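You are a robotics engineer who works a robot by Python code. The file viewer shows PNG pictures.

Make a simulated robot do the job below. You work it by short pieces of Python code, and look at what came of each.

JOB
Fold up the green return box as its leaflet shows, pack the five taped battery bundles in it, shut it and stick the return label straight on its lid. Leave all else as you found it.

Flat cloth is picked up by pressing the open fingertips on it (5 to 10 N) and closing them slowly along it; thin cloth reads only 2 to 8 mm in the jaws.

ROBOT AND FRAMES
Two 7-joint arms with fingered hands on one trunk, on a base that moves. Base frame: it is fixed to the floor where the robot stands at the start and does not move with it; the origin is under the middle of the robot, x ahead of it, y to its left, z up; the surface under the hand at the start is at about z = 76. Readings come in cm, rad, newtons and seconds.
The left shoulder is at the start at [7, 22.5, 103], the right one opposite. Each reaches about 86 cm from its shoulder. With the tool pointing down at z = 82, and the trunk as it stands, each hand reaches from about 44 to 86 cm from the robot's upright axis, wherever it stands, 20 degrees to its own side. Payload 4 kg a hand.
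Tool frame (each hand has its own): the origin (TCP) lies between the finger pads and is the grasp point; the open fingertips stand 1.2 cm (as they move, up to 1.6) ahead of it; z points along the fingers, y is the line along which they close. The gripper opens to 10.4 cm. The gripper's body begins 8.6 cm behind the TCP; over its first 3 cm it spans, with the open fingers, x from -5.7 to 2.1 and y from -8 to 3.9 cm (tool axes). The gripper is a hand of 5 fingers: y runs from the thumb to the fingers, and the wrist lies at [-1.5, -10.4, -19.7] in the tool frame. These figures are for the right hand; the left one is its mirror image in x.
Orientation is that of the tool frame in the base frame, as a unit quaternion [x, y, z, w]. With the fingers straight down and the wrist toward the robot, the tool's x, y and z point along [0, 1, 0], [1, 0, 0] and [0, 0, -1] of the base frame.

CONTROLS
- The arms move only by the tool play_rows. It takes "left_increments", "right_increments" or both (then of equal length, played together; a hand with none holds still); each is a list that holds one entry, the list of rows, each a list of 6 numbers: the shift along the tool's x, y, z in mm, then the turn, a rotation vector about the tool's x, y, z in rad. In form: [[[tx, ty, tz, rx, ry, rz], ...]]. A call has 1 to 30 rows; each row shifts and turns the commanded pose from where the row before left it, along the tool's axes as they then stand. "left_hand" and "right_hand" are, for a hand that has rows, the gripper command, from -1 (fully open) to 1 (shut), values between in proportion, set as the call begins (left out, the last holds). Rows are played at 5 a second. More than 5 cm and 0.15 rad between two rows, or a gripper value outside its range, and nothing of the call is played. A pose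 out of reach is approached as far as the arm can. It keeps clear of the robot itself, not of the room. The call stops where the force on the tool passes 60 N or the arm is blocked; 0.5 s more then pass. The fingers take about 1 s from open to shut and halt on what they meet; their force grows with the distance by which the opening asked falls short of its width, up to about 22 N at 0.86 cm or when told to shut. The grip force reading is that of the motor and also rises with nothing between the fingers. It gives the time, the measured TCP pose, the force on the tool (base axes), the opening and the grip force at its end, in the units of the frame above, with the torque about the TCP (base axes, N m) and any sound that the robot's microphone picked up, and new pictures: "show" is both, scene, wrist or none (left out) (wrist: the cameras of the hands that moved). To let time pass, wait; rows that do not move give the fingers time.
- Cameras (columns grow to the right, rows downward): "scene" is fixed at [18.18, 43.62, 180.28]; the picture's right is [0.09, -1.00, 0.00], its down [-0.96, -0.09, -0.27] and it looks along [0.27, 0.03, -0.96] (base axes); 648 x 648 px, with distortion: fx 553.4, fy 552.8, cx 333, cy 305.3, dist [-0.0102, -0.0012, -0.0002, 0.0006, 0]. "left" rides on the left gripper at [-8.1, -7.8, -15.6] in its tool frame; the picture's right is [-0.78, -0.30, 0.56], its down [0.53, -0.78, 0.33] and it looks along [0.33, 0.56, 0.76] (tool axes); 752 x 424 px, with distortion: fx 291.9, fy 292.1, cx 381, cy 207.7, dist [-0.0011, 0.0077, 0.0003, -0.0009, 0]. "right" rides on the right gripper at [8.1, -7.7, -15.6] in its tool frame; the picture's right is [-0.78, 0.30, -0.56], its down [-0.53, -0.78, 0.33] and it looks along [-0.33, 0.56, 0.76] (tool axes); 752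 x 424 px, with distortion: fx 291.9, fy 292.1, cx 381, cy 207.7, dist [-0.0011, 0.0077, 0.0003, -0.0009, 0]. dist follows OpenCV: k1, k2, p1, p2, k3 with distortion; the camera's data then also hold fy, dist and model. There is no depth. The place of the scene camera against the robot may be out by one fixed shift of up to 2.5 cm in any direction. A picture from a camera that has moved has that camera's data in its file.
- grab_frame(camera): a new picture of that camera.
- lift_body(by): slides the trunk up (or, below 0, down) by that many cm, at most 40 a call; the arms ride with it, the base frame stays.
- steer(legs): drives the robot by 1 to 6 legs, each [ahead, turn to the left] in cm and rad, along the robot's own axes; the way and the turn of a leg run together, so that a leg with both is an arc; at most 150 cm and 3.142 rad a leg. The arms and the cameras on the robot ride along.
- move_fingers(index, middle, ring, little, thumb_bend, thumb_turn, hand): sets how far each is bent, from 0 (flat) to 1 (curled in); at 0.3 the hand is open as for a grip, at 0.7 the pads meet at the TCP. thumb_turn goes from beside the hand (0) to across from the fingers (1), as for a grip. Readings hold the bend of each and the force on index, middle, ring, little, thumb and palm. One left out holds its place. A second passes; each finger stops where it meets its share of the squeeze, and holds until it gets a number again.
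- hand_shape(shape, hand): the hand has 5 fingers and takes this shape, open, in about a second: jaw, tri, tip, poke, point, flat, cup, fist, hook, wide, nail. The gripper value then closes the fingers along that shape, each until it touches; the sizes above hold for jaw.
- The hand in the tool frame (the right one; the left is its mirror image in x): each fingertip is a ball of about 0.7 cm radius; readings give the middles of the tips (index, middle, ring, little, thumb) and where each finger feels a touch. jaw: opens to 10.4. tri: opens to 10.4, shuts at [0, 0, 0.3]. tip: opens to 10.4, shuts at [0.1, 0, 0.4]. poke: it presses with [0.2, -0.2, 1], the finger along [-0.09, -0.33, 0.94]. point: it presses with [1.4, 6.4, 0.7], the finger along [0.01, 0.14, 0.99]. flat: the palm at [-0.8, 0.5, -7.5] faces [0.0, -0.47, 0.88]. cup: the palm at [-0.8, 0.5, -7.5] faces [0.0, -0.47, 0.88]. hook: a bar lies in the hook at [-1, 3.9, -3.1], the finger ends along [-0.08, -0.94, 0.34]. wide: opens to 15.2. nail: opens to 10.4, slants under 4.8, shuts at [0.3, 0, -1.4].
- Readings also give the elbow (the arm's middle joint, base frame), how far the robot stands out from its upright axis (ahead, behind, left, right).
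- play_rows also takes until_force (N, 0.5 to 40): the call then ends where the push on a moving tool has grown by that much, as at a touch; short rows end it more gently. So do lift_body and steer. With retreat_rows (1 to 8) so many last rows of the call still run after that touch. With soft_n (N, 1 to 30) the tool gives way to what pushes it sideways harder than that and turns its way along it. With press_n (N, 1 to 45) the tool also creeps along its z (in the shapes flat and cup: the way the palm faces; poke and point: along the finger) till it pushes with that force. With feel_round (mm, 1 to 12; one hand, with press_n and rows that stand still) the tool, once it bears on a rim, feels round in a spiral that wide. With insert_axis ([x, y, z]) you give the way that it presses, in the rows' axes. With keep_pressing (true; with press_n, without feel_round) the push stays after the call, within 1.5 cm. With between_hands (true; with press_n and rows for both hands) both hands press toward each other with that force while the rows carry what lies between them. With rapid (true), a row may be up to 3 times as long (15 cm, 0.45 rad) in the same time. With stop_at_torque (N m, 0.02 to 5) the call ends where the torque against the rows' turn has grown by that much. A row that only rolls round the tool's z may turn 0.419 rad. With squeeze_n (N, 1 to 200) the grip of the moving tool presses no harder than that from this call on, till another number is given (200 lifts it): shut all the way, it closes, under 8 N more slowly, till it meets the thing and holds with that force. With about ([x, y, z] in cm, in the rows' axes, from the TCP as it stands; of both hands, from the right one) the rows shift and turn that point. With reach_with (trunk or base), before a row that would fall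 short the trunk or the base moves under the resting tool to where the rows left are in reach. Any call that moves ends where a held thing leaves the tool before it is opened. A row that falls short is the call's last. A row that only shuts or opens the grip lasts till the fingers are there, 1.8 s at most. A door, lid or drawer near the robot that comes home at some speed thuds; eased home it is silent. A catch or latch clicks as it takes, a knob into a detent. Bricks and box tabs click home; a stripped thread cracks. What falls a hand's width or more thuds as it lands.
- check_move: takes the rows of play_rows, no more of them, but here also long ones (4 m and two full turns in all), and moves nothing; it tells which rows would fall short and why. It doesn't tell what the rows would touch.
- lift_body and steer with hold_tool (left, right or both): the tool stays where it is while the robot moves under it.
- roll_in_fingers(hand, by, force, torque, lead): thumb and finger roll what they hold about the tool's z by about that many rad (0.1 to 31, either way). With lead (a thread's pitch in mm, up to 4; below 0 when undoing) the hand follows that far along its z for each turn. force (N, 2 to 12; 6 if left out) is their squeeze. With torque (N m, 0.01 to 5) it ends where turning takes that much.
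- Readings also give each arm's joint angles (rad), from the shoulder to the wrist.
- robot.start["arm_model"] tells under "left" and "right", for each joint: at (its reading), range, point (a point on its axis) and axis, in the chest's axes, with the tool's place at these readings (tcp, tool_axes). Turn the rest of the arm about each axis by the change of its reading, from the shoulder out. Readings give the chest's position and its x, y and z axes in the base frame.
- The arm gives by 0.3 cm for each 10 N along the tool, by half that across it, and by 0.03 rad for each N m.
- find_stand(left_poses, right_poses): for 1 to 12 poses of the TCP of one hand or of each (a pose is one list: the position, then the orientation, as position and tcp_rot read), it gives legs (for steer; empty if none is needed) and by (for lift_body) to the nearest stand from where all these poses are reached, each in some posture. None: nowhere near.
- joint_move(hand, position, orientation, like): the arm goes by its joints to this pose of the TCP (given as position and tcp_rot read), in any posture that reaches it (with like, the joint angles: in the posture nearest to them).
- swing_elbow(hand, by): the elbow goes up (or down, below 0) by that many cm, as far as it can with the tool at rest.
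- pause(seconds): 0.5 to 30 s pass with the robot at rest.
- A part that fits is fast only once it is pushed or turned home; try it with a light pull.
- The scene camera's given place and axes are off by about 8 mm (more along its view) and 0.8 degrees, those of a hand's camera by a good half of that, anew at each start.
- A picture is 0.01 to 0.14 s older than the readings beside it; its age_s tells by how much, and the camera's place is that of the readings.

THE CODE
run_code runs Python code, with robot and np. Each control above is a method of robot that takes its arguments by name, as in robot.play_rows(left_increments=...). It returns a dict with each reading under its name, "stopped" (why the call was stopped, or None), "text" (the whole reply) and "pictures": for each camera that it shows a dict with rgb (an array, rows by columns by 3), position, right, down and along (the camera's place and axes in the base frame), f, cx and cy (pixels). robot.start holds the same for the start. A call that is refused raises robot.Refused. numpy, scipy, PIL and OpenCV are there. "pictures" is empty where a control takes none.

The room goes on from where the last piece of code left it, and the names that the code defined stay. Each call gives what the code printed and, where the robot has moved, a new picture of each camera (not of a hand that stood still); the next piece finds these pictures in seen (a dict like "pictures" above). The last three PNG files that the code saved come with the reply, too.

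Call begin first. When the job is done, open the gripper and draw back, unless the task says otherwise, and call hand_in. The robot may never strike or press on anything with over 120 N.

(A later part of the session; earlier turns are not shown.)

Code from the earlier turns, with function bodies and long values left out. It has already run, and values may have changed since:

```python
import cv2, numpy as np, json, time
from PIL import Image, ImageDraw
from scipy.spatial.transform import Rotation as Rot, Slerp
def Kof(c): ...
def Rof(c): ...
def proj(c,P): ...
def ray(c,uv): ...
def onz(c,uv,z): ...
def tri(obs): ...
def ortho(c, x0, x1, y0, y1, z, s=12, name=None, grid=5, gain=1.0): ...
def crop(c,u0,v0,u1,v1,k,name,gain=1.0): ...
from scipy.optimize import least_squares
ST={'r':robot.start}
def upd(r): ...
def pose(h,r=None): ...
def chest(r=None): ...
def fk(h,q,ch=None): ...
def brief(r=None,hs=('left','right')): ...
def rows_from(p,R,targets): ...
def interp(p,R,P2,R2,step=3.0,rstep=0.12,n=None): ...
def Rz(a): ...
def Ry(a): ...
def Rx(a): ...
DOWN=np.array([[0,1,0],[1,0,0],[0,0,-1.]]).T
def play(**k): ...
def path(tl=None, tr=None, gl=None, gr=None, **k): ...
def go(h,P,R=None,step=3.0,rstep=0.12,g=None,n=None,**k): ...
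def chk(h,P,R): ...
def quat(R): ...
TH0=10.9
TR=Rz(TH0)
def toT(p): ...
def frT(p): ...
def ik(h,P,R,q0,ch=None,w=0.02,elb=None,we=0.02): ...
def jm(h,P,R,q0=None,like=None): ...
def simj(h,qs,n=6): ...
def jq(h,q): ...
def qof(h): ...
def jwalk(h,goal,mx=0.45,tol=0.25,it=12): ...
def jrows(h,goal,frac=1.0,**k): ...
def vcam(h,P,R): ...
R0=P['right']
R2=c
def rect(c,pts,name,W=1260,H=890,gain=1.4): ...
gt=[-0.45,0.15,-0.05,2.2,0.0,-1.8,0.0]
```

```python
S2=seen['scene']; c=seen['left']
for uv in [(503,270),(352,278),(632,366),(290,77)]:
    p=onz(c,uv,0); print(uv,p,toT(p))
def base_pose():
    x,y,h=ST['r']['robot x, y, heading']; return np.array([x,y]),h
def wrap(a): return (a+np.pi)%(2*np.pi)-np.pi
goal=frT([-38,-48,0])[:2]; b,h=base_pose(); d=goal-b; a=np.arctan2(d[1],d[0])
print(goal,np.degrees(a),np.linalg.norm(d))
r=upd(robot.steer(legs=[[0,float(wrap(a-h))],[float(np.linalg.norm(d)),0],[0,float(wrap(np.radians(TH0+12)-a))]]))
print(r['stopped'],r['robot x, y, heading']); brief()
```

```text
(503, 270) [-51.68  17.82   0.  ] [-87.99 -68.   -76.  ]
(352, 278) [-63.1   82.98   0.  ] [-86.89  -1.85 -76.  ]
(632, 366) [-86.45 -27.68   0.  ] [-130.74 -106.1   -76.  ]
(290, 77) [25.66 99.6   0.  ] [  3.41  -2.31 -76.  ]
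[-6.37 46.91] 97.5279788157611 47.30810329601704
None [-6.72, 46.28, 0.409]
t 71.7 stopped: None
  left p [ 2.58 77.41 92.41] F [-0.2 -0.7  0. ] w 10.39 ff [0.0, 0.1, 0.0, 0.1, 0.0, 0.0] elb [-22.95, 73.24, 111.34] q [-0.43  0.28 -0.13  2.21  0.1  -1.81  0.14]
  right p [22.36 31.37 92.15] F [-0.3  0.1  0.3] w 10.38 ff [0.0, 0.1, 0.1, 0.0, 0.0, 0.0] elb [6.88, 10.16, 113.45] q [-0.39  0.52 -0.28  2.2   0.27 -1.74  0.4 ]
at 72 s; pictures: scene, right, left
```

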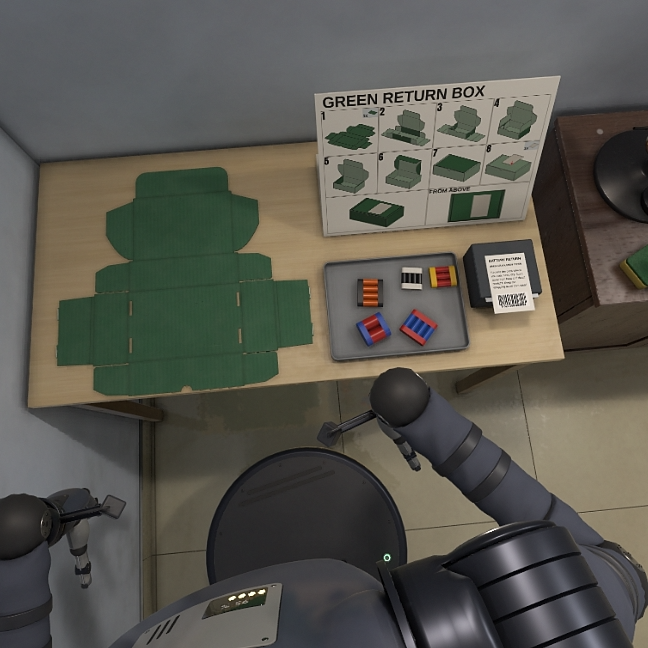

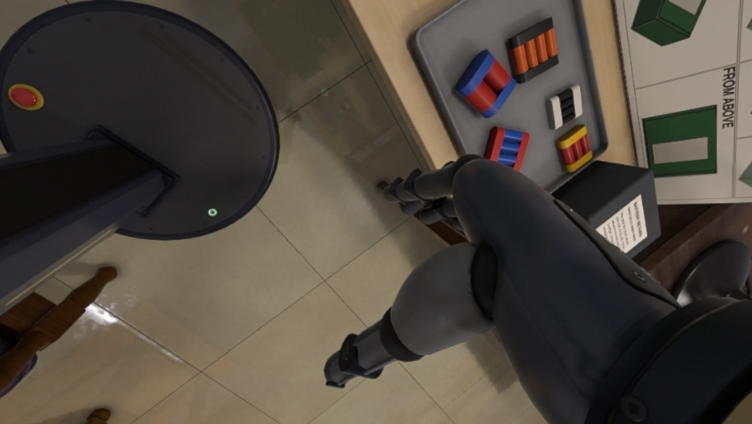

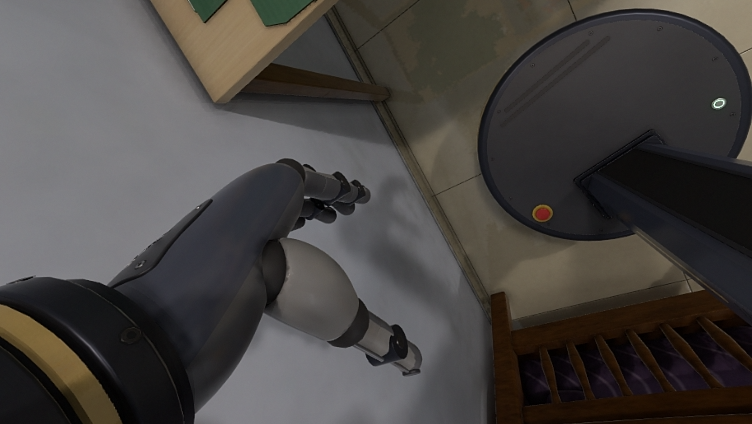

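```python
def ori(yaw=0,pitch=0,roll=0): return TR@Rz(yaw)@Ry(-pitch)@Rx(roll)@DOWN
def both(Pl,Rl,Pr,Rr,step=3.0,rstep=0.12,**k):
    a=interp(*pose('left'),np.array(Pl,float),Rl,step,rstep); b=interp(*pose('right'),np.array(Pr,float),Rr,step,rstep); n=max(len(a),len(b))
    return path(interp(*pose('left'),np.array(Pl,float),Rl,n=n),interp(*pose('right'),np.array(Pr,float),Rr,n=n),**k)
r=both(frT([5,-22,24]),ori(0,0),frT([8,-55,24]),ori(15,0)); brief()
r=upd(robot.lift_body(by=-12,hold_tool='both')); brief()
print(toT(ST['r']['left_elbow']),ST['r']['chest position'])
```

```text
t 74.3 stopped: None
  left p [30.94 80.53 99.99] F [ 0.3 -0.6  0.1] w 10.39 ff [0.1, 0.0, 0.1, 0.1, 0.1, 0.0] elb [-8.48, 77.49, 108.61] q [ 0.04  0.22 -0.23  2.02  0.18 -1.36  0.1 ]
  right p [40.18 48.84 99.9 ] F [-0.4  0.2 -0.6] w 10.38 ff [0.0, 0.0, 0.1, 0.0, 0.0, 0.0] elb [13.81, 19.56, 108.95] q [-0.03  0.33 -0.38  2.14  0.03 -1.4   0.45]
t 76.6 stopped: None
  left p [ 31.08  80.55 100.02] F [ 0.6  0.2 -0.4] w 10.39 ff [0.1, 0.1, 0.1, 0.0, 0.1, 0.0] elb [-2.45, 79.55, 98.18] q [ 0.26  0.21 -0.2   2.2   0.25 -1.75  0.14]
  right p [40.21 48.82 99.92] F [ 1.2  0.2 -0.2] w 10.38 ff [0.0, 0.0, 0.1, 0.0, 0.1, 0.1] elb [20.12, 23.77, 98.39] q [ 0.2   0.29 -0.33  2.35  0.13 -1.82  0.42]
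[-27.98 -16.69  22.18] [-6.45, 46.33, 129.07]
at 77 s; pictures: scene, right, left
```

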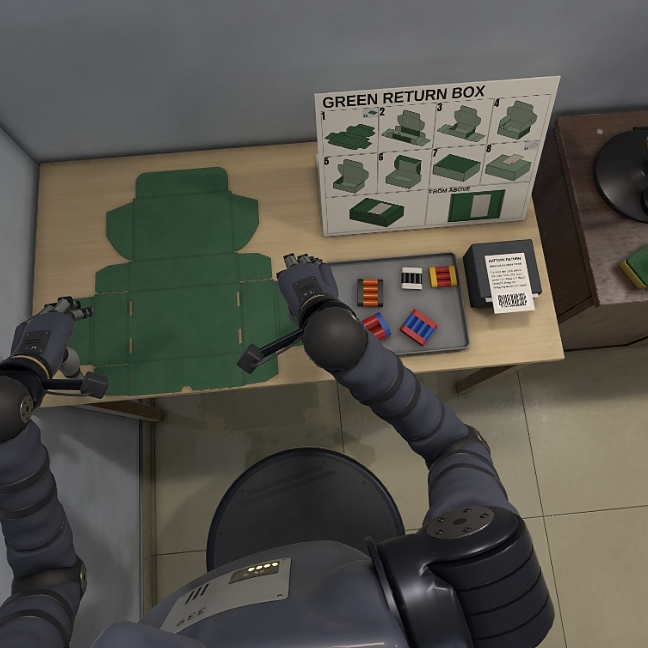

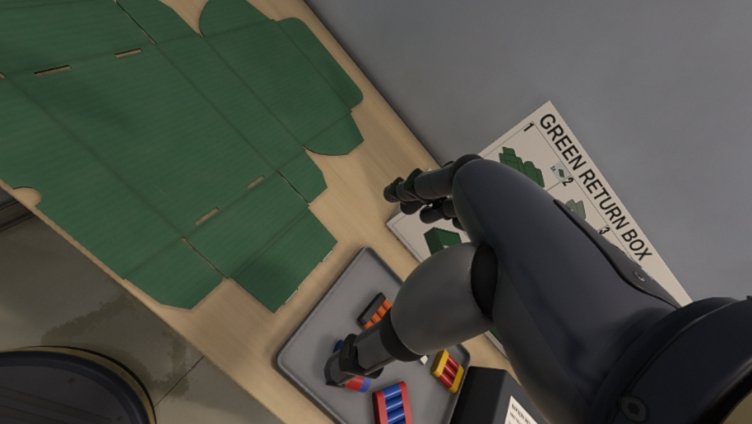

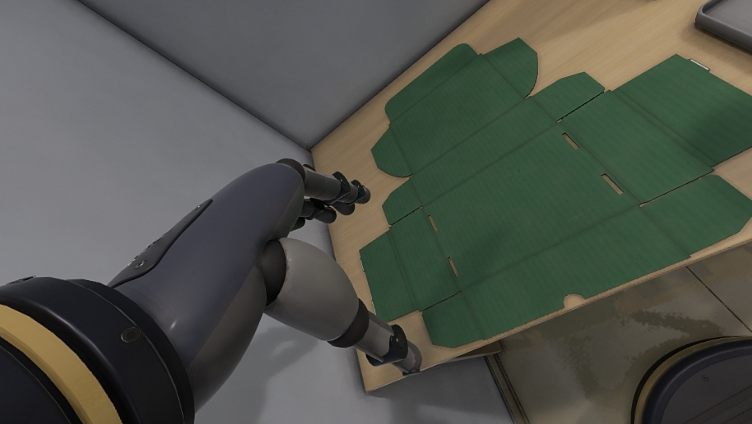

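```python
def grab(cam):
    r=robot.grab_frame(camera=cam); upd(r); c=dict(r['pictures'][cam]); c['cam']=cam
    if cam!='scene': c['pose']=pose(cam)
    return c
CAL=[]
def snap():
    upd(robot.pause(seconds=0.5))
    for h in ('left','right'): CAL.append(grab(h))
snap()
views=[(([12,-20,12],ori(0,0)),([12,-50,12],ori(20,0))),
       (([16,-22,14],ori(-35,0)),([16,-48,14],ori(60,0))),
       (([22,-20,20],ori(10,-15)),([22,-46,20],ori(0,-15))),
       (([8,-22,8],ori(20,10)),([8,-46,8],ori(-10,10))),
       (([0,-22,12],ori(-10,15,-15)),([2,-50,14],ori(35,20,15)))]
for (pl,Rl),(pr,Rr) in views:
    r=both(frT(pl),Rl,frT(pr),Rr); print(r['stopped'],toT(r['left_elbow']),toT(pose('left')[0]),toT(pose('right')[0]))
    if r['stopped']: break
    snap()
im=np.vstack([np.hstack([CAL[i]['rgb'],CAL[i+1]['rgb']]) for i in range(2,len(CAL),2)])
Image.fromarray(im).save('a.png')
```

```text
None [-27.96 -16.73  22.05] [ 12.   -19.97  11.93] [ 12.17 -49.98  11.99]
None [-21.69 -12.73  26.18] [ 15.95 -22.01  14.16] [ 15.79 -48.17  14.09]
None [-12.34 -14.02  33.14] [ 21.99 -19.95  20.07] [ 21.95 -45.93  19.98]
None [-33.29 -12.15  22.41] [  8.11 -22.14   7.97] [  8.11 -45.85   8.02]
STOPPED: stopped in row 6 (left hand): the arm was blocked (forearm on something outside); the commanded pose is now the measured one
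stopped in row 6 (left hand): the arm was blocked (forearm on something outside); the commanded pose is now the measured one [-37.45  -5.43  26.15] [  4.22 -22.26  10.18] [  5.26 -47.62  10.84]
at 88 s; pictures: scene, right, left, a.png
```

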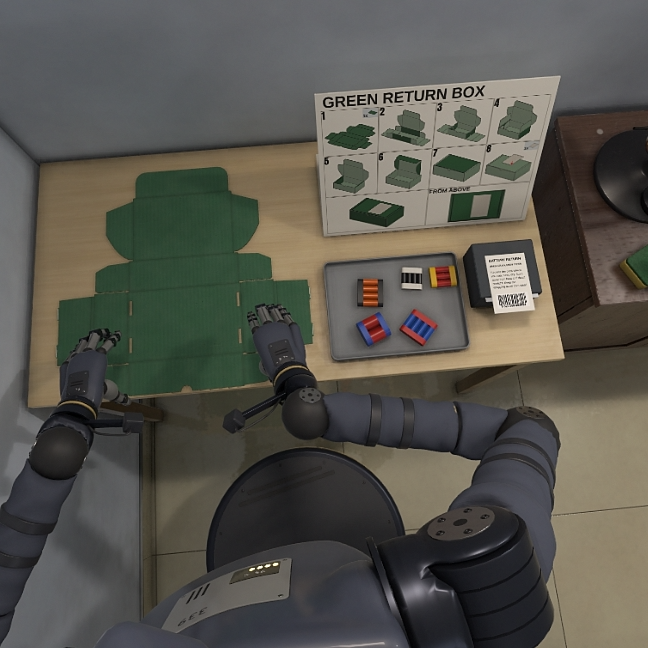

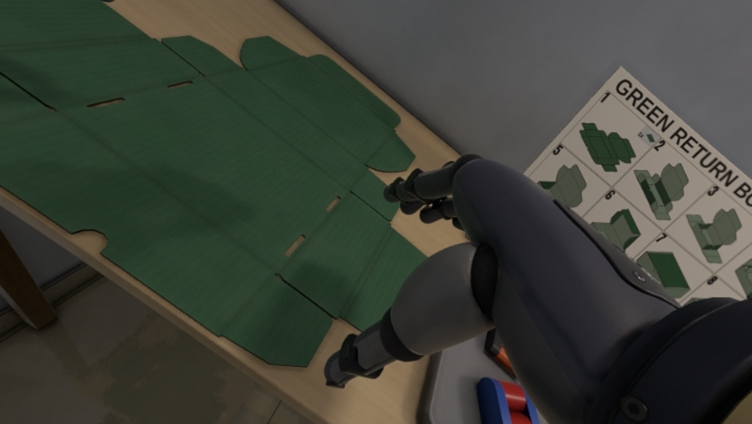

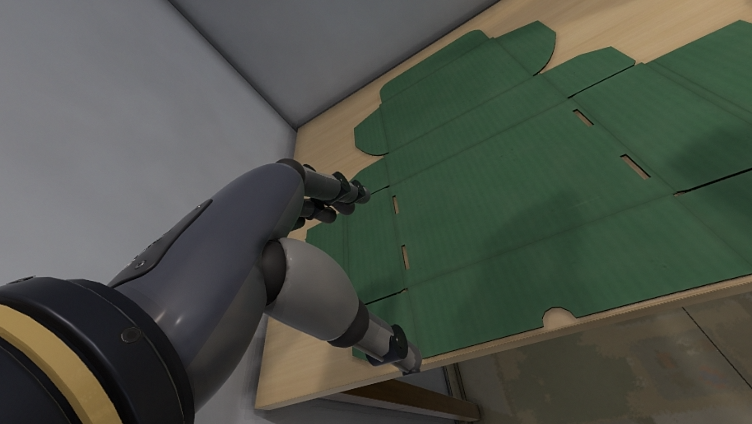

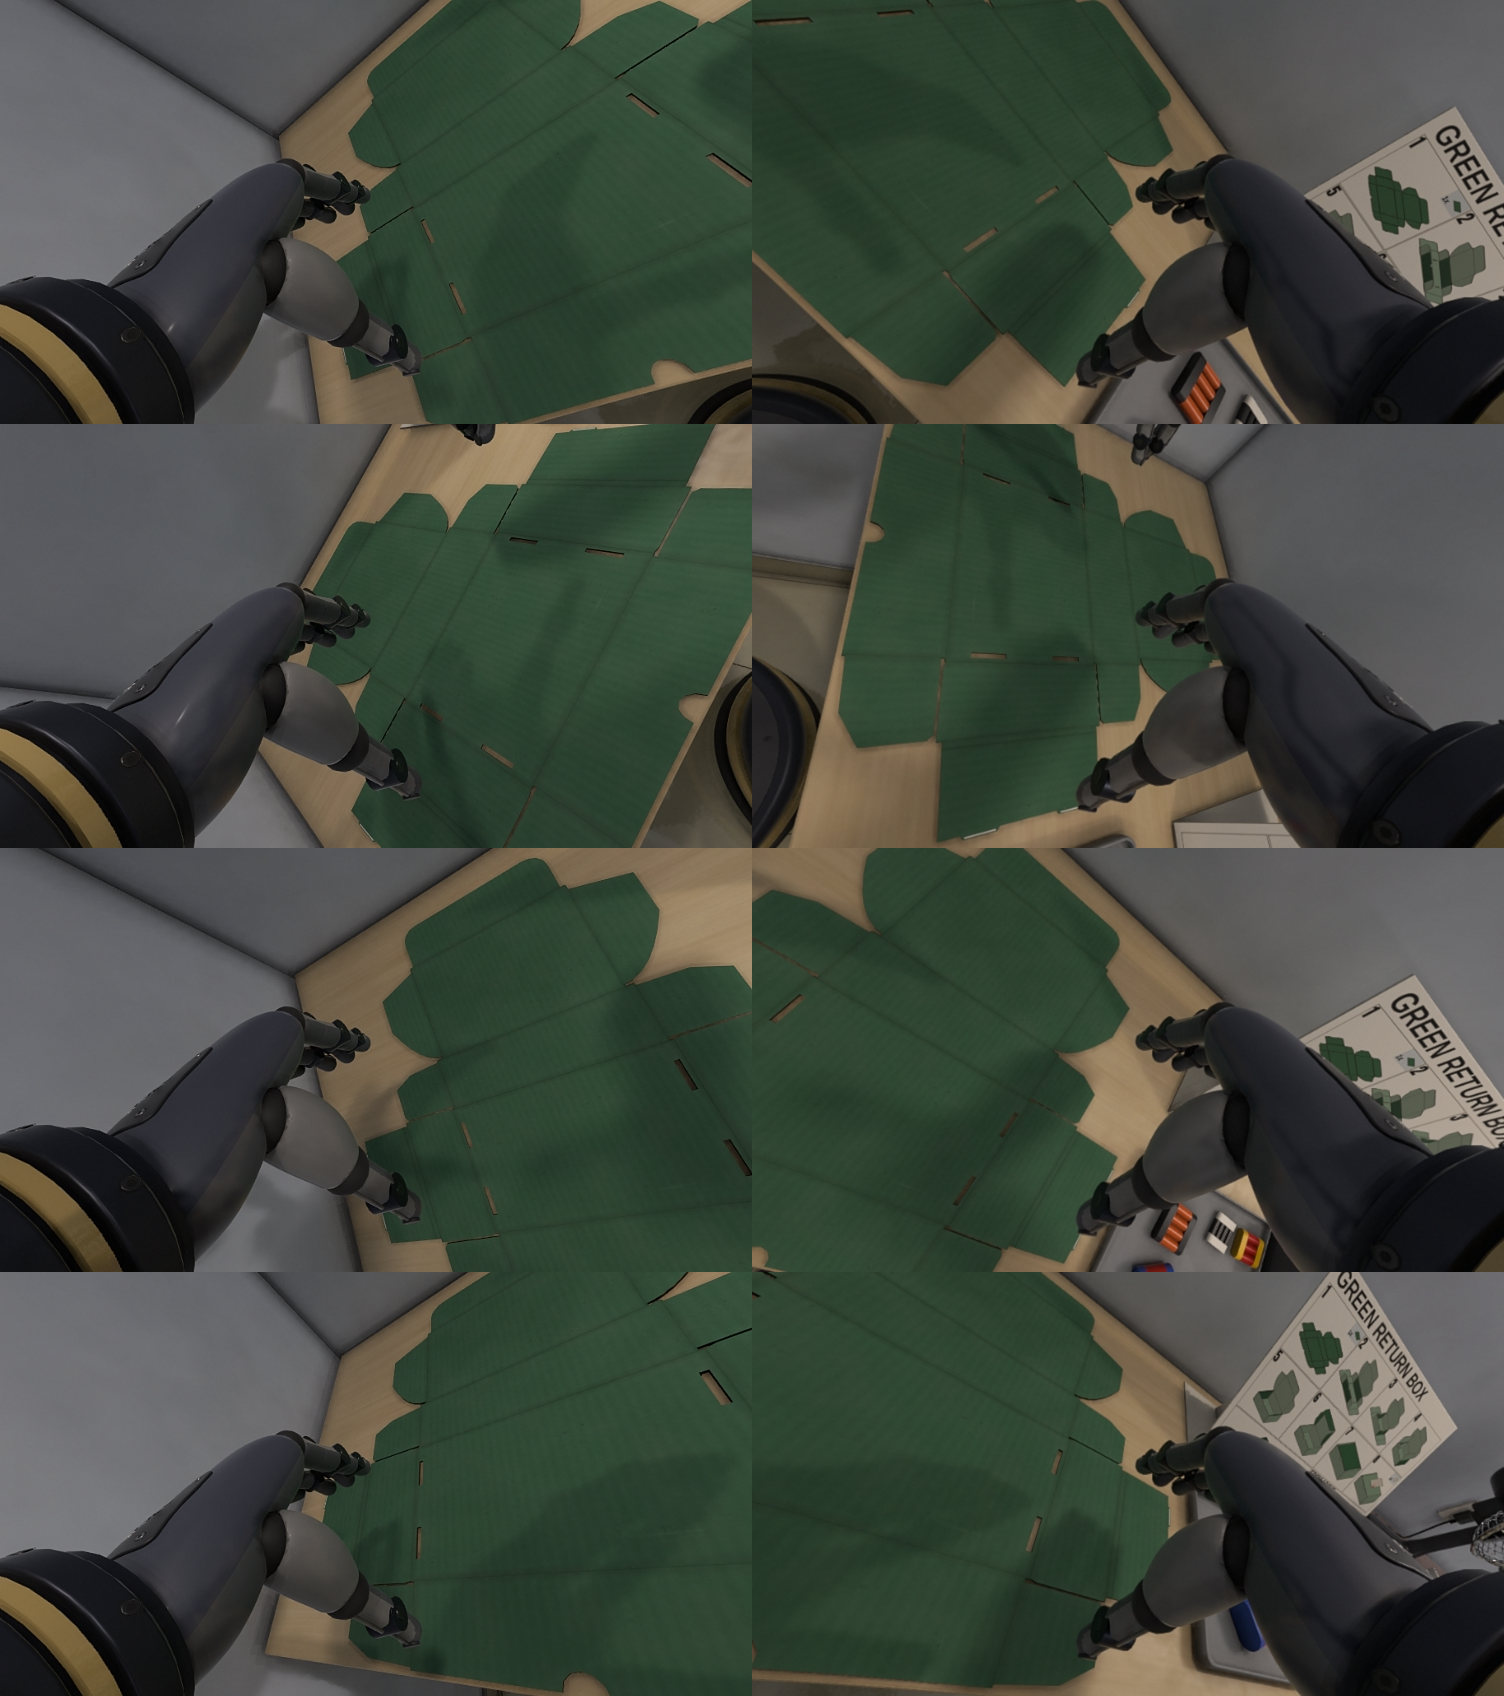

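```python
brief()
r=upd(robot.swing_elbow(hand='left',by=-6)); print(r['stopped'],toT(r['left_elbow'])); brief()
```

```text
t 88.2 stopped: stopped in row 6 (left hand): the arm was blocked (forearm on something outside); the commanded pose is now the measured one
  left p [30.22 80.17 86.18] F [ 0.2 -0.7 -0.4] w 10.39 ff [0.0, 0.1, 0.0, 0.0, 0.0, 0.0] elb [-13.88, 88.82, 102.15] q [ 0.04  0.66 -0.58  2.03  0.11 -0.91  0.78]
  right p [36.04 55.46 86.84] F [-0.6  0.2  0.6] w 10.38 ff [0.1, 0.0, 0.0, 0.0, 0.0, 0.0] elb [22.52, 14.91, 101.83] q [ 0.23  0.62 -1.06  2.13 -0.29 -1.23  1.31]
None [-40.33 -19.23  20.52]
t 89.5 stopped: None
  left p [30.34 80.34 86.01] F [0.2 0.5 0.2] w 10.39 ff [0.1, 0.1, 0.0, 0.1, 0.0, 0.0] elb [-14.1, 74.72, 96.52] q [-0.15  0.21 -0.15  2.03  0.2  -0.99  0.15]
  right p [35.97 55.36 86.75] F [-0.5  0.2  0.4] w 10.38 ff [0.0, 0.0, 0.0, 0.0, 0.0, 0.0] elb [22.74, 15.2, 101.94] q [ 0.23  0.62 -1.06  2.12 -0.29 -1.23  1.31]
at 90 s; pictures: scene
```

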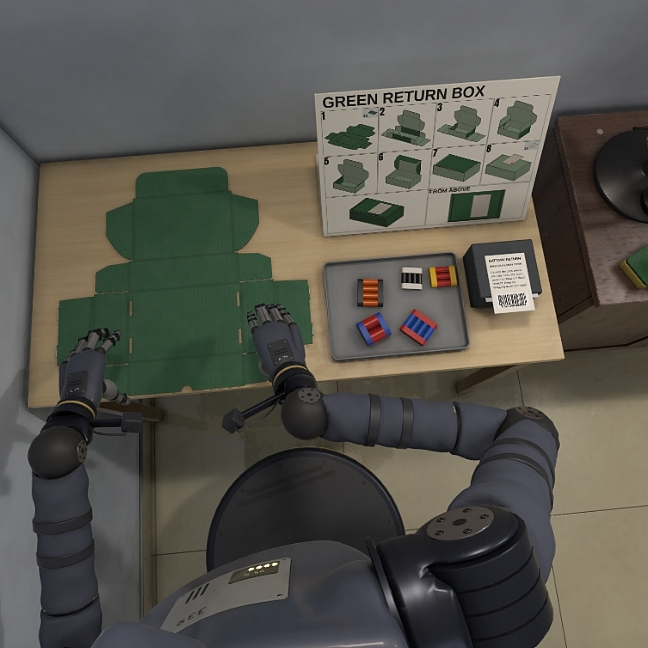

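```python
WR_T={'right':np.array([-1.5,-10.4,-19.7]),'left':np.array([1.5,-10.4,-19.7])}
def shoulder(h):
    cp,cR=chest(); return cp+cR@np.array([7,22.5 if h=='left' else -22.5,0])
def elbow_worst(P,R):
    s=toT(shoulder('left')); w=toT(P+R@WR_T['left']); d=np.linalg.norm(w-s); n=(w-s)/d; d=min(d,64.1)
    a=(33.1**2-31.1**2+d*d)/(2*d); rad=np.sqrt(max(33.1**2-a*a,0))
    return (s+n*a)[1]+rad*np.sqrt(1-n[1]**2), w[1]
def path(tl=None,tr=None,gl=None,gr=None,cmd=None,**k):
    sl=(cmd or {}).get('left') or pose('left'); sr=(cmd or {}).get('right') or pose('right')
    rl=rows_from(*sl,tl) if tl else None
    rr=rows_from(*sr,tr) if tr else None
    n=max(len(rl or []),len(rr or [])); ch=30
    if tl:
        w=np.array([elbow_worst(*t) for t in tl])
        if w[:,1].max()>-6.5: raise Exception('left wrist too near the wall %.1f'%w[:,1].max())
        if w[:,0].max()>-7.5: ch=3
    if rl: rl+= [[0.]*6]*(n-len(rl))
    if rr: rr+= [[0.]*6]*(n-len(rr))
    for i in range(0,n,ch):
        if ch==3 and toT(ST['r']['left_elbow'])[1]>-15:
            upd(robot.swing_elbow(hand='left',by=-6)); print('elbow swung to',toT(ST['r']['left_elbow']))
            if toT(ST['r']['left_elbow'])[1]>-11: raise Exception('left elbow too near the wall')
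        a=dict(k)
        if rl:
            a['left_increments']=[rl[i:i+ch]]
            if gl is not None: a['left_hand']=gl
        if rr:
            a['right_increments']=[rr[i:i+ch]]
            if gr is not None: a['right_hand']=gr
        r=play(**a)
        if r['stopped']: print('STOPPED:',r['stopped']); break
    return r
def rob(p,R=None):
    b,h=base_pose(); M=Rz(np.degrees(h)); P=M@np.array(p,float)+np.r_[b,0]
    return P if R is None else (P,M@R)
r=both(*rob([42,14,98],Rz(-15)@DOWN),*rob([42,-14,98],Rz(15)@DOWN)); brief(); print(r['stands out'])
def drive_to(u,v,hd,rev=False):
    goal=frT([u,v,0])[:2]; b,h=base_pose(); d=goal-b; a=np.arctan2(d[1],d[0]); L=np.linalg.norm(d)
    if rev: a=a+np.pi; L=-L
    r=upd(robot.steer(legs=[[0,float(wrap(a-h))],[float(L),0],[0,float(wrap(np.radians(TH0+hd)-a))]]))
    b,h=base_pose(); print(r['stopped'],toT(np.r_[b,0])[:2],np.degrees(h)-TH0); return r
if not r['stopped']: drive_to(-33,-58,35)
print(toT(shoulder('left')),toT(shoulder('right')),toT(ST['r']['left_elbow']))
```

```text
t 91.5 stopped: None
  left p [26.17 75.75 97.9 ] F [ 0.1 -0.3  0.4] w 10.39 ff [0.0, 0.0, 0.0, 0.1, 0.1, 0.1] elb [-7.6, 77.03, 96.54] q [ 0.07  0.21 -0.28  2.38  0.17 -1.72  0.17]
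  right p [37.45 50.23 98.09] F [-0.2  0.5  0.1] w 10.38 ff [0.0, 0.0, 0.1, 0.0, 0.0, 0.1] elb [30.45, 12.5, 109.34] q [ 0.55  0.81 -0.9   2.37  0.47 -1.49  0.9 ]
[49.6, 27.0, 35.3, 53.1]
None [-32.7  -57.97] 35.68146874413593
[-39.89 -35.65  52.94] [-13.61 -72.18  52.94] [-40.38 -28.02  20.97]
at 100 s; pictures: scene, right, left
```

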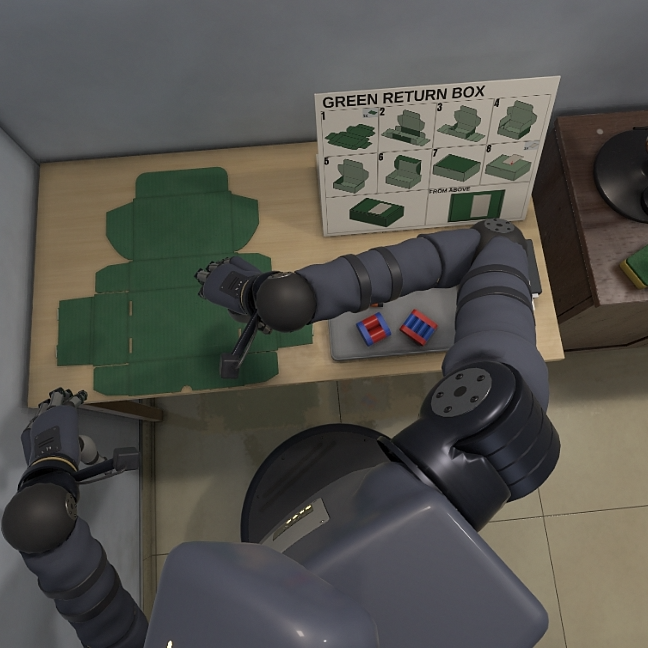

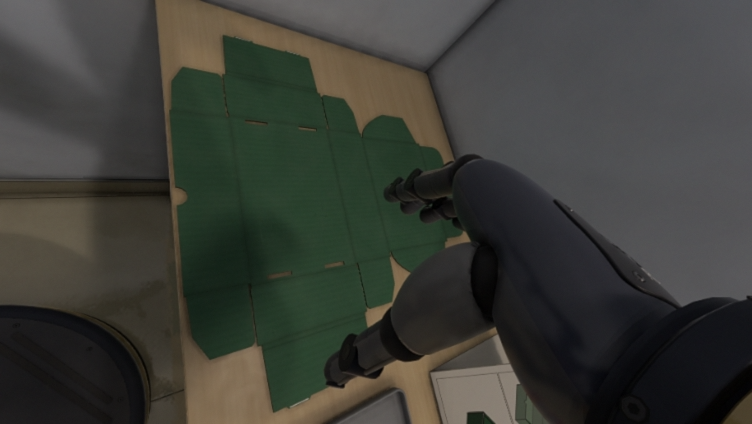

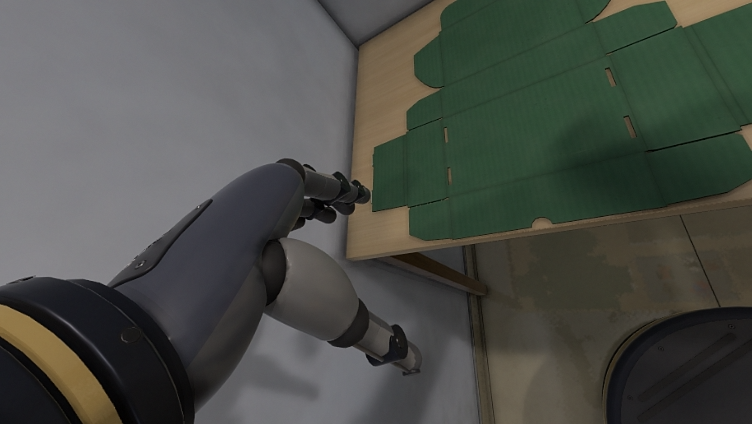

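```python
snap()
S2['cam']='scene'
def orthoT(c,u0,u1,v0,v1,z,s=12,name=None,grid=5,gain=1.0,fr=None):
    fr=fr or frT
    xs=u1-(np.arange(int((u1-u0)*s))+.5)/s; ys=v1-(np.arange(int((v1-v0)*s))+.5)/s
    X,Y=np.meshgrid(xs,ys,indexing='ij')
    uv=proj(c,fr(np.stack([X,Y,np.full_like(X,z)],-1))).astype(np.float32)
    im=cv2.remap(np.ascontiguousarray(c['rgb']),uv[...,0],uv[...,1],cv2.INTER_CUBIC)
    im=np.clip(im.astype(float)*gain,0,255).astype(np.uint8)
    if grid:
        ov=im.copy()
        gx=np.arange(np.ceil(u0/grid)*grid,u1,grid); gy=np.arange(np.ceil(v0/grid)*grid,v1,grid)
        for x in gx: r=int((u1-x)*s); cv2.line(ov,(0,r),(im.shape[1],r),(255,255,255),1)
        for y in gy: q=int((v1-y)*s); cv2.line(ov,(q,0),(q,im.shape[0]),(255,255,255),1)
        im=cv2.addWeighted(im,.78,ov,.22,0)
        for x in gx: cv2.putText(im,'%g'%x,(2,int((u1-x)*s)-2),0,.45,(255,255,0),1)
        for y in gy: cv2.putText(im,'%g'%y,(int((v1-y)*s)+2,12),0,.45,(255,255,0),1)
    if name: Image.fromarray(im).save(name)
    return im
def green(im):
    f=im.astype(np.float32); return np.clip(((f[...,1]-f[...,0])/(f[...,1]+f[...,0]+8)+0.08)/0.26,0,1)
s=12; box=(-4,52,-58,2)
ref=orthoT(S2,*box,0,s,grid=0); gr=green(ref)
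pts=cv2.goodFeaturesToTrack(cv2.GaussianBlur(gr,(0,0),2),60,0.04,18,blockSize=13)[:,0]
vis=ref.copy()
for i,p in enumerate(pts): cv2.circle(vis,tuple(int(v) for v in p),4,(255,0,0),1); cv2.putText(vis,str(i),tuple(int(v) for v in p),0,.4,(255,255,0))
ims=[vis]+[orthoT(c,*box,0,s,grid=5) for c in (CAL[0],CAL[1],CAL[-1])]
Image.fromarray(np.vstack([np.hstack(ims[:2]),np.hstack(ims[2:])])).save('a.png')
```

```text
at 100 s; pictures: scene, a.png
```

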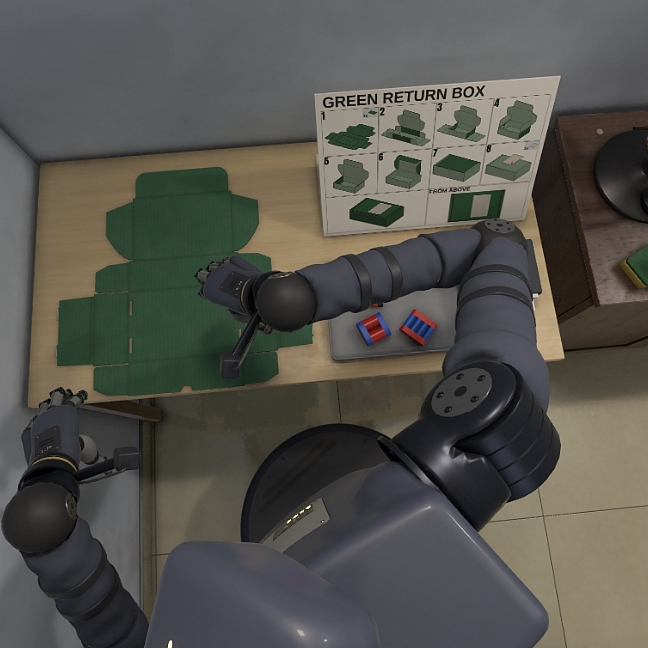

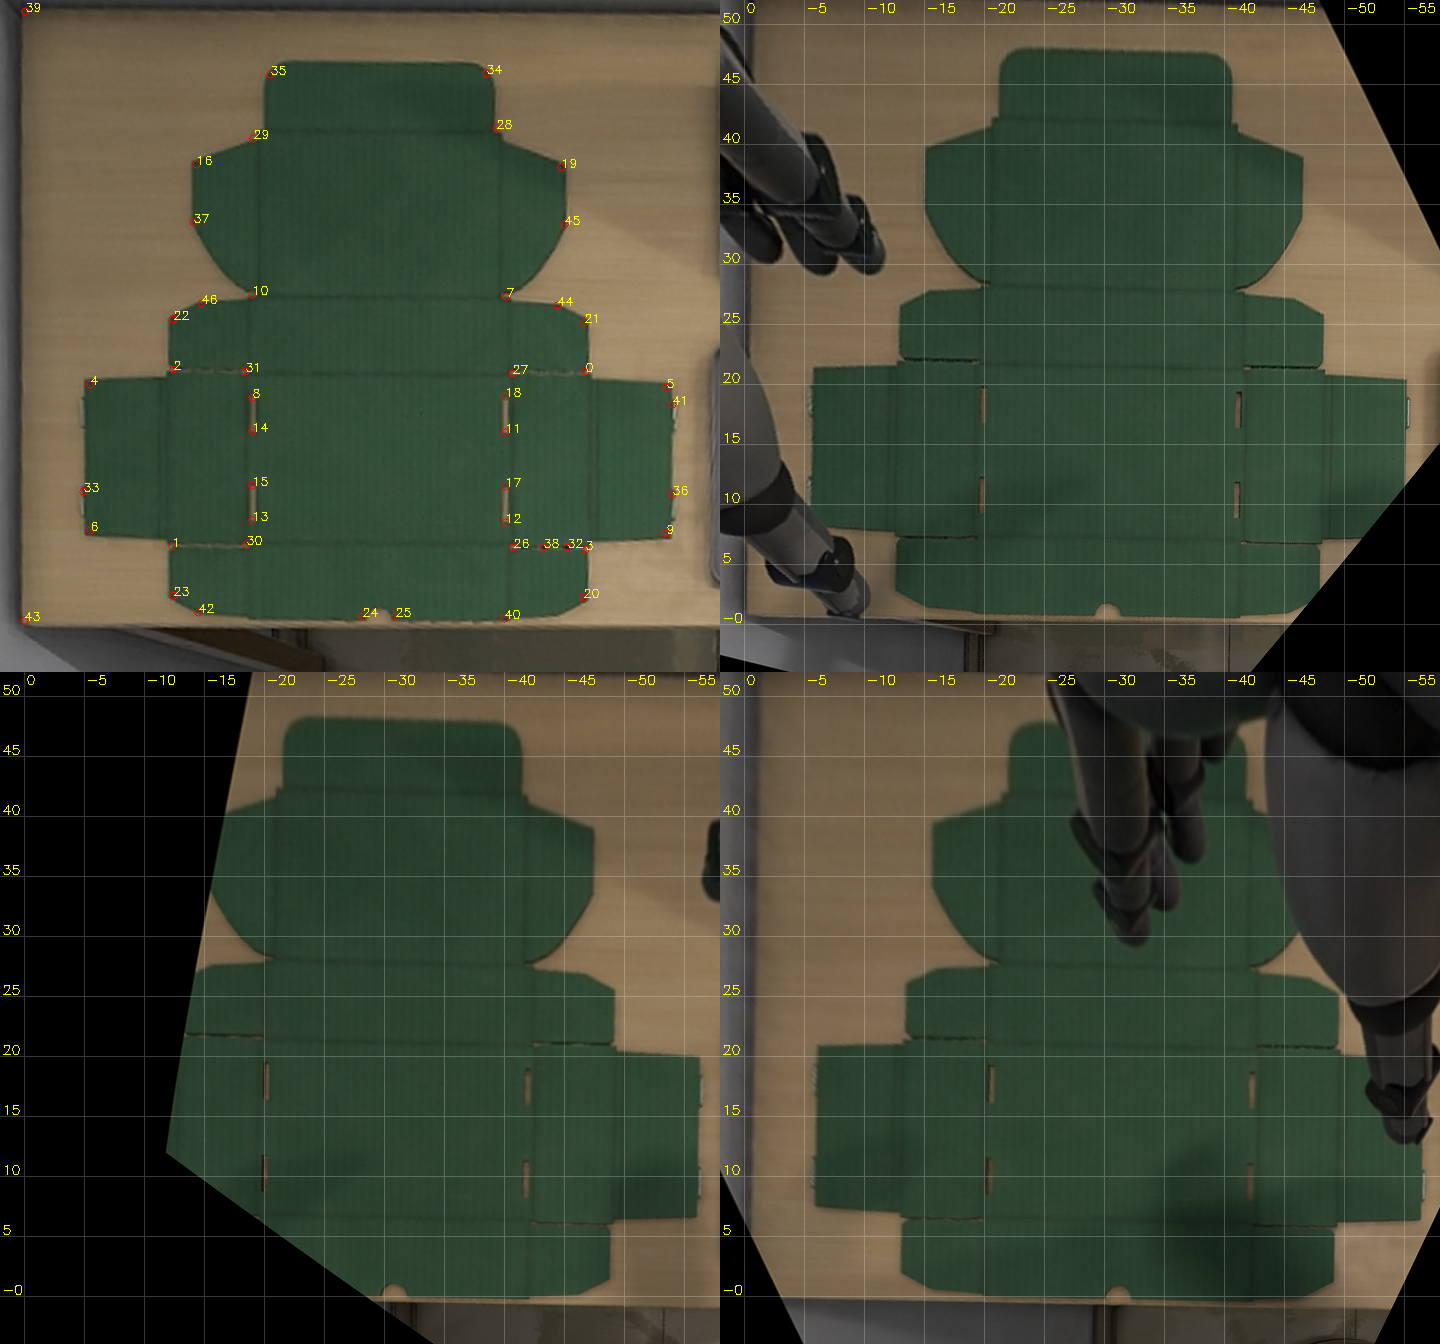

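```python
use=[35,34,29,28,16,19,10,7,22,21,2,0,4,5,6,9,1,3,23,20,24,8,14,15,13,18,11,17,12]
def px2T(p): return np.array([box[1]-(p[1]+.5)/s, box[3]-(p[0]+.5)/s,0])
def corr(c,par):
    # par: 3 shift + 3 rot in camera axes
    d=dict(c); M=Rof(c); d['position']=c['position']+par[:3]@M
    d['right'],d['down'],d['along']=Rot.from_rotvec(par[3:]).as_matrix()@M; return d
PAR={'left':np.zeros(6),'right':np.zeros(6),'scene':np.zeros(6)}; zb=0.0
for it,(sr,thr) in enumerate([(32,0.85),(10,0.85),(6,0.88)]):
    Sc=corr(S2,PAR['scene']); gr=green(orthoT(Sc,*box,zb,s,grid=0))
    if it==0:
        suv=[proj(S2,frT(px2T(pts[i]))) for i in use]
    X0=np.array([toT(onz(Sc,uv,76+zb)) for uv in suv])
    obs=[]
    for ci,c in enumerate(CAL):
        cc=corr(c,PAR[c['cam']]); o=orthoT(cc,*box,zb,s,grid=0); g=green(o)
        for j,X in enumerate(X0):
            px=int(round((box[3]-X[1])*s-.5)); py=int(round((box[1]-X[0])*s-.5)); w=18
            if min(px,py)-w-sr<0 or px+w+sr+1>g.shape[1] or py+w+sr+1>g.shape[0]: continue
            T=gr[py-w:py+w+1,px-w:px+w+1]; A=g[py-w-sr:py+w+sr+1,px-w-sr:px+w+sr+1]
            m=cv2.matchTemplate(A,T,cv2.TM_CCOEFF_NORMED); _,mv,_,(bx,by)=cv2.minMaxLoc(m)
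            if mv<thr or min(bx,by)==0 or max(bx,by)==2*sr: continue
            if o[py+by-sr-w:py+by-sr+w,px+bx-sr-w:px+bx-sr+w].sum(-1).min()<10: continue
            dx=.5*(m[by,bx-1]-m[by,bx+1])/(m[by,bx-1]-2*m[by,bx]+m[by,bx+1]); dy=.5*(m[by-1,bx]-m[by+1,bx])/(m[by-1,bx]-2*m[by,bx]+m[by+1,bx])
            Y=X+np.array([-(by-sr+dy)/s,-(bx-sr+dx)/s,0])
            obs.append((ci,j,proj(cc,frT(Y))))
    def res(x):
        pr={'left':x[0:6],'right':x[6:12],'scene':x[12:18]}; z=x[18]; X=frT(np.c_[x[19:].reshape(-1,2),np.full(len(use),z)])
        e=[(proj(corr(S2,pr['scene']),X)-np.array(suv)).ravel()*3]
        for ci,c in enumerate(CAL):
            oo=[o for o in obs if o[0]==ci]
            if oo: e.append((proj(corr(c,pr[c['cam']]),X[[o[1] for o in oo]])-np.array([o[2] for o in oo])).ravel())
        e+= [x[0:3]/0.3,x[3:6]/0.005,x[6:9]/0.3,x[9:12]/0.005,x[12:15]/1.5,x[15:18]/0.01]
        return np.concatenate(e)
    x0=np.r_[PAR['left'],PAR['right'],PAR['scene'],zb,X0[:,:2].ravel()]
    so=least_squares(res,x0,loss='soft_l1',f_scale=1.5); x=so.x
    PAR={'left':x[0:6],'right':x[6:12],'scene':x[12:18]}; zb=x[18]
    print(len(obs),np.median(np.abs(so.fun)),np.sqrt(np.mean(so.fun**2)),'z',zb,{k:(v[:3],np.degrees(v[3:])) for k,v in PAR.items()})
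def C(c,cam=None): return corr(c,PAR[cam or c['cam']])
ims=[orthoT(C(c),*box,zb,s,grid=5) for c in (S2,CAL[0],CAL[1],CAL[-1])]
Image.fromarray(np.vstack([np.hstack(ims[:2]),np.hstack(ims[2:])])).save('a.png')
```

```text
217 0.29648898136849766 2.867815978705177 z 0.07845665265042483 {'left': (array([ 0.27, -0.24, -0.57]), array([-0.15, -0.77, -0.05])), 'right': (array([ 0.38, -0.43,  0.49]), array([0.64, 0.08, 0.32])), 'scene': (array([ 1.26, -0.98, -2.3 ]), array([ 0.49, -0.7 , -0.83]))}
205 0.2632421503792841 0.5352877877845336 z 0.04468770342775725 {'left': (array([ 0.27, -0.26, -0.53]), array([-0.12, -0.79, -0.03])), 'right': (array([ 0.33, -0.39,  0.56]), array([0.56, 0.04, 0.34])), 'scene': (array([ 1.27, -1.05, -2.27]), array([ 0.51, -0.69, -0.82]))}
202 0.2583496692071634 0.5294679455403765 z 0.017848296849347498 {'left': (array([ 0.3 , -0.22, -0.49]), array([-0.15, -0.79, -0.02])), 'right': (array([ 0.33, -0.37,  0.6 ]), array([0.56, 0.1 , 0.33])), 'scene': (array([ 1.24, -1.06, -2.22]), array([ 0.53, -0.7 , -0.81]))}
at 100 s; pictures: a.png
```

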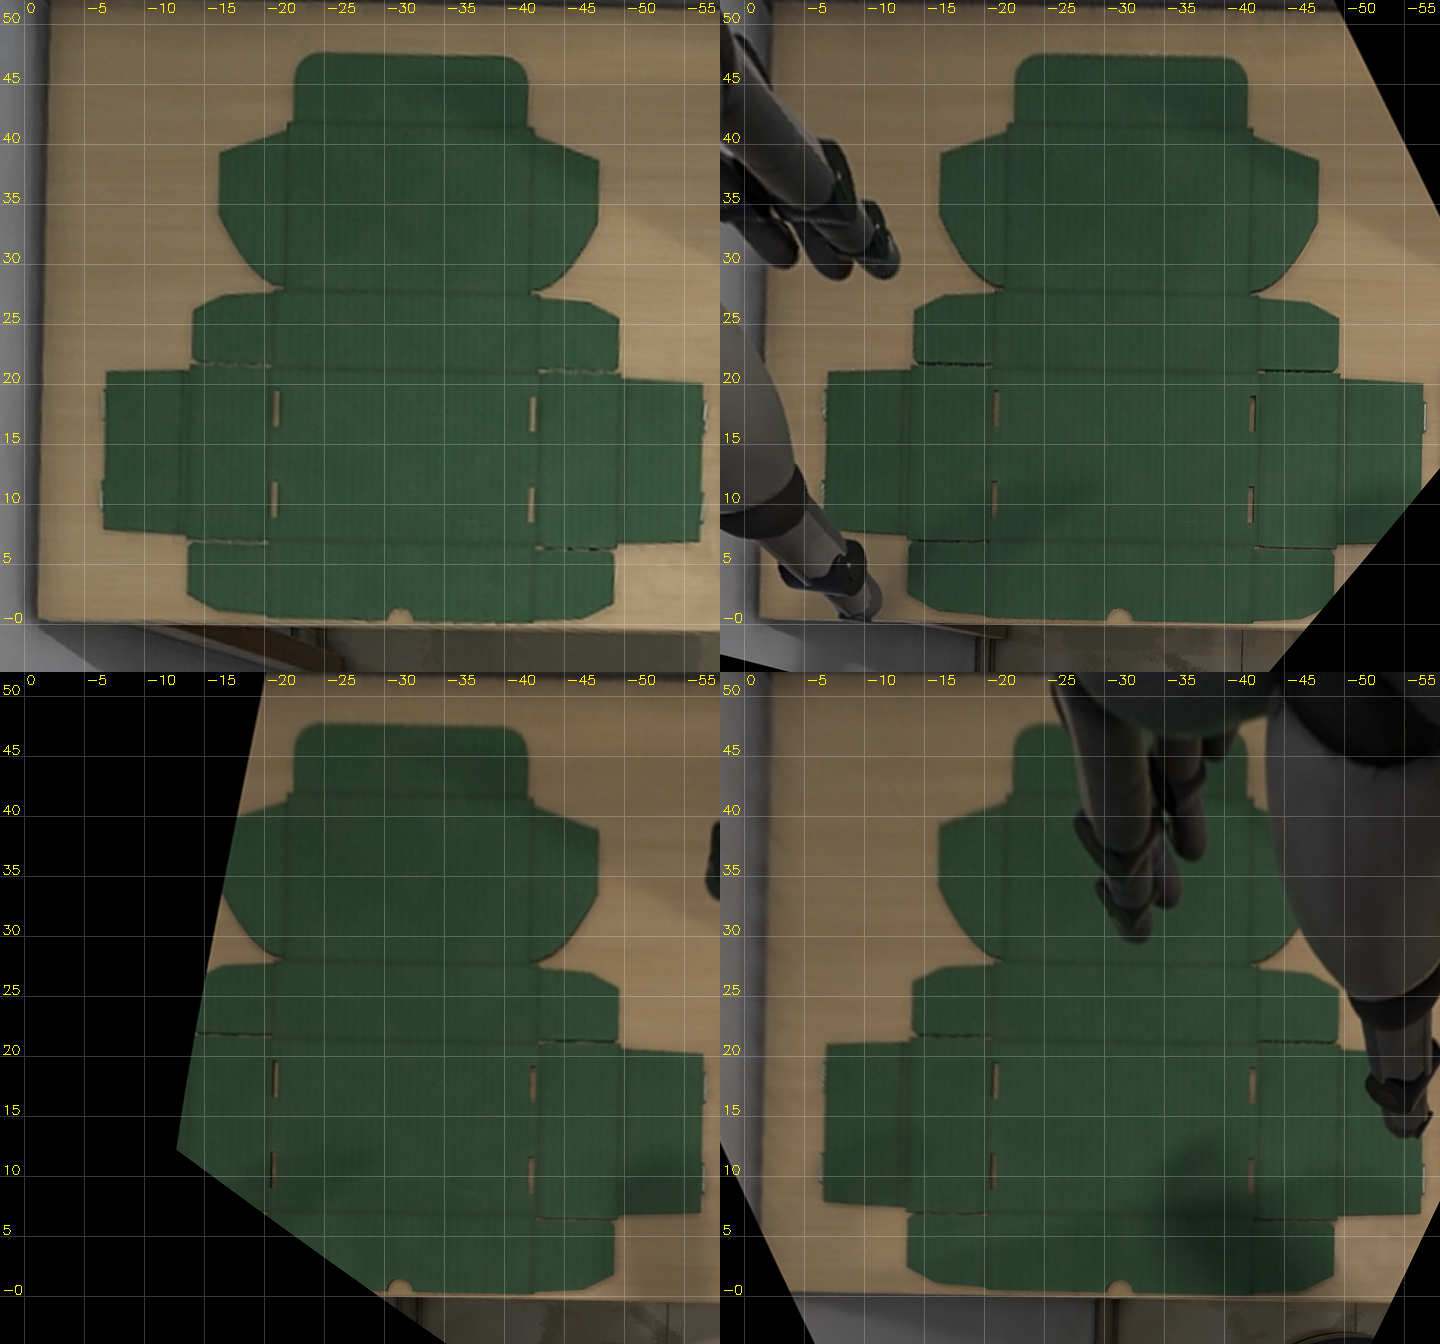

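```python
BX={'o':frT([13.9,-31.65,0]),'R':Rz(TH0-1.1)}
def frB(p): return np.asarray(p,float)@BX['R'].T+BX['o']
def toB(p): return (np.asarray(p,float)-BX['o'])@BX['R']
orthoT(C(CAL[0]),-15,35,-27,27,0,s=26,name='a.png',grid=2,gain=1.4,fr=frB)
FT={}
for b in np.arange(0,1.01,0.1):
    b=float(round(b,2))
    r=upd(robot.move_fingers(hand='right',index=b,middle=b,ring=b,little=b,thumb_bend=0.0,thumb_turn=0.0))
    FT[b]=np.array(r['right_fingertips']); print(b,r['right_bend'],FT[b].ravel())
for tt in (0,0.5,1.0):
  for tb in (0,0.3,0.7,1.0):
    r=upd(robot.move_fingers(hand='right',index=0.,middle=0.,ring=0.,little=0.,thumb_bend=tb,thumb_turn=tt))
    print('thumb',tt,tb,r['right_fingertips'][4])
```

```text
0.0 [0.24, 0.08, 0.01, 0.24, 0.0, 0.76] [ 0.86  6.63 -0.05 -0.96  9.49 -1.21 -3.35  9.62 -2.36 -4.74  6.   -2.09  3.81 -7.96 -1.3 ]
0.1 [0.14, 0.1, 0.1, 0.16, 0.03, 0.46] [ 0.98  7.97 -0.74 -1.04  9.25 -0.89 -3.08  8.54 -1.41 -4.79  6.59 -2.54  7.5  -7.21 -3.36]
0.2 [0.2, 0.2, 0.2, 0.19, 0.08, 0.18] [ 0.85  7.19 -0.34 -1.19  7.6   0.18 -2.9   7.4  -0.63 -4.64  6.51 -2.48 10.12 -5.54 -6.51]
0.3 [0.31, 0.3, 0.3, 0.29, 0.0, 0.03] [ 0.63  5.73  0.38 -1.15  6.01  0.46 -2.66  5.98  0.16 -4.43  5.77 -1.9  10.72 -4.64 -8.98]
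0.4 [0.31, 0.4, 0.4, 0.39, 0.0, 0.03] [ 0.63  5.79  0.35 -1.11  4.63  0.37 -2.77  4.71 -0.04 -4.34  4.85 -1.47 10.72 -4.64 -8.98]
0.5 [0.43, 0.5, 0.5, 0.42, 0.0, 0.03] [ 0.59  4.09  0.61 -1.11  3.37  0.43 -2.78  3.35  0.03 -4.62  4.4  -1.28 10.72 -4.64 -8.98]
0.6 [0.6, 0.6, 0.6, 0.46, 0.0, 0.03] [ 0.57  2.    0.37 -1.07  2.1   0.41 -2.69  2.02  0.1  -4.33  3.91 -1.2  10.72 -4.64 -8.98]
0.7 [0.69, 0.7, 0.7, 0.55, 0.0, 0.03] [ 0.56  0.61  0.43 -1.04  0.71  0.39 -2.72  0.71 -0.04 -4.1   2.41 -0.91 10.72 -4.64 -8.98]
0.8 [0.76, 0.79, 0.78, 0.6, 0.0, 0.03] [ 0.49 -0.6  -0.52 -0.99 -0.88 -1.24 -2.47 -1.05 -1.41 -4.12  1.74 -0.93 10.72 -4.64 -8.98]
0.9 [0.83, 0.88, 0.87, 0.68, 0.0, 0.03] [ 0.4  -1.58 -2.   -0.97 -1.52 -3.29 -2.35 -1.89 -3.52 -4.07  0.79 -1.   10.72 -4.64 -8.98]
1.0 [0.89, 0.97, 0.96, 0.73, 0.0, 0.03] [ 0.44 -1.78 -3.55 -1.01 -1.27 -5.25 -2.4  -1.68 -5.43 -3.95 -0.28 -1.33 10.72 -4.64 -8.98]
thumb 0 0 [10.72, -4.64, -8.98]
thumb 0 0.3 [10.8, -2.77, -8.01]
thumb 0 0.7 [9.17, 1.46, -6.15]
thumb 0 1.0 [5.1, 3.99, -4.85]
thumb 0.5 0 [7.97, -4.56, -2.76]
thumb 0.5 0.3 [7.18, -5.5, -2.09]
thumb 0.5 0.7 [6.4, -1.91, -1.12]
thumb 0.5 1.0 [4.21, 2.96, -2.66]
thumb 1.0 0 [7.9, -5.28, -2.77]
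thumb 1.0 0.3 [3.95, -6.08, -0.36]
thumb 1.0 0.7 [-0.22, -1.82, 0.55]
thumb 1.0 1.0 [0.36, 1.31, -0.18]
at 129 s; pictures: scene, right, a.png
```

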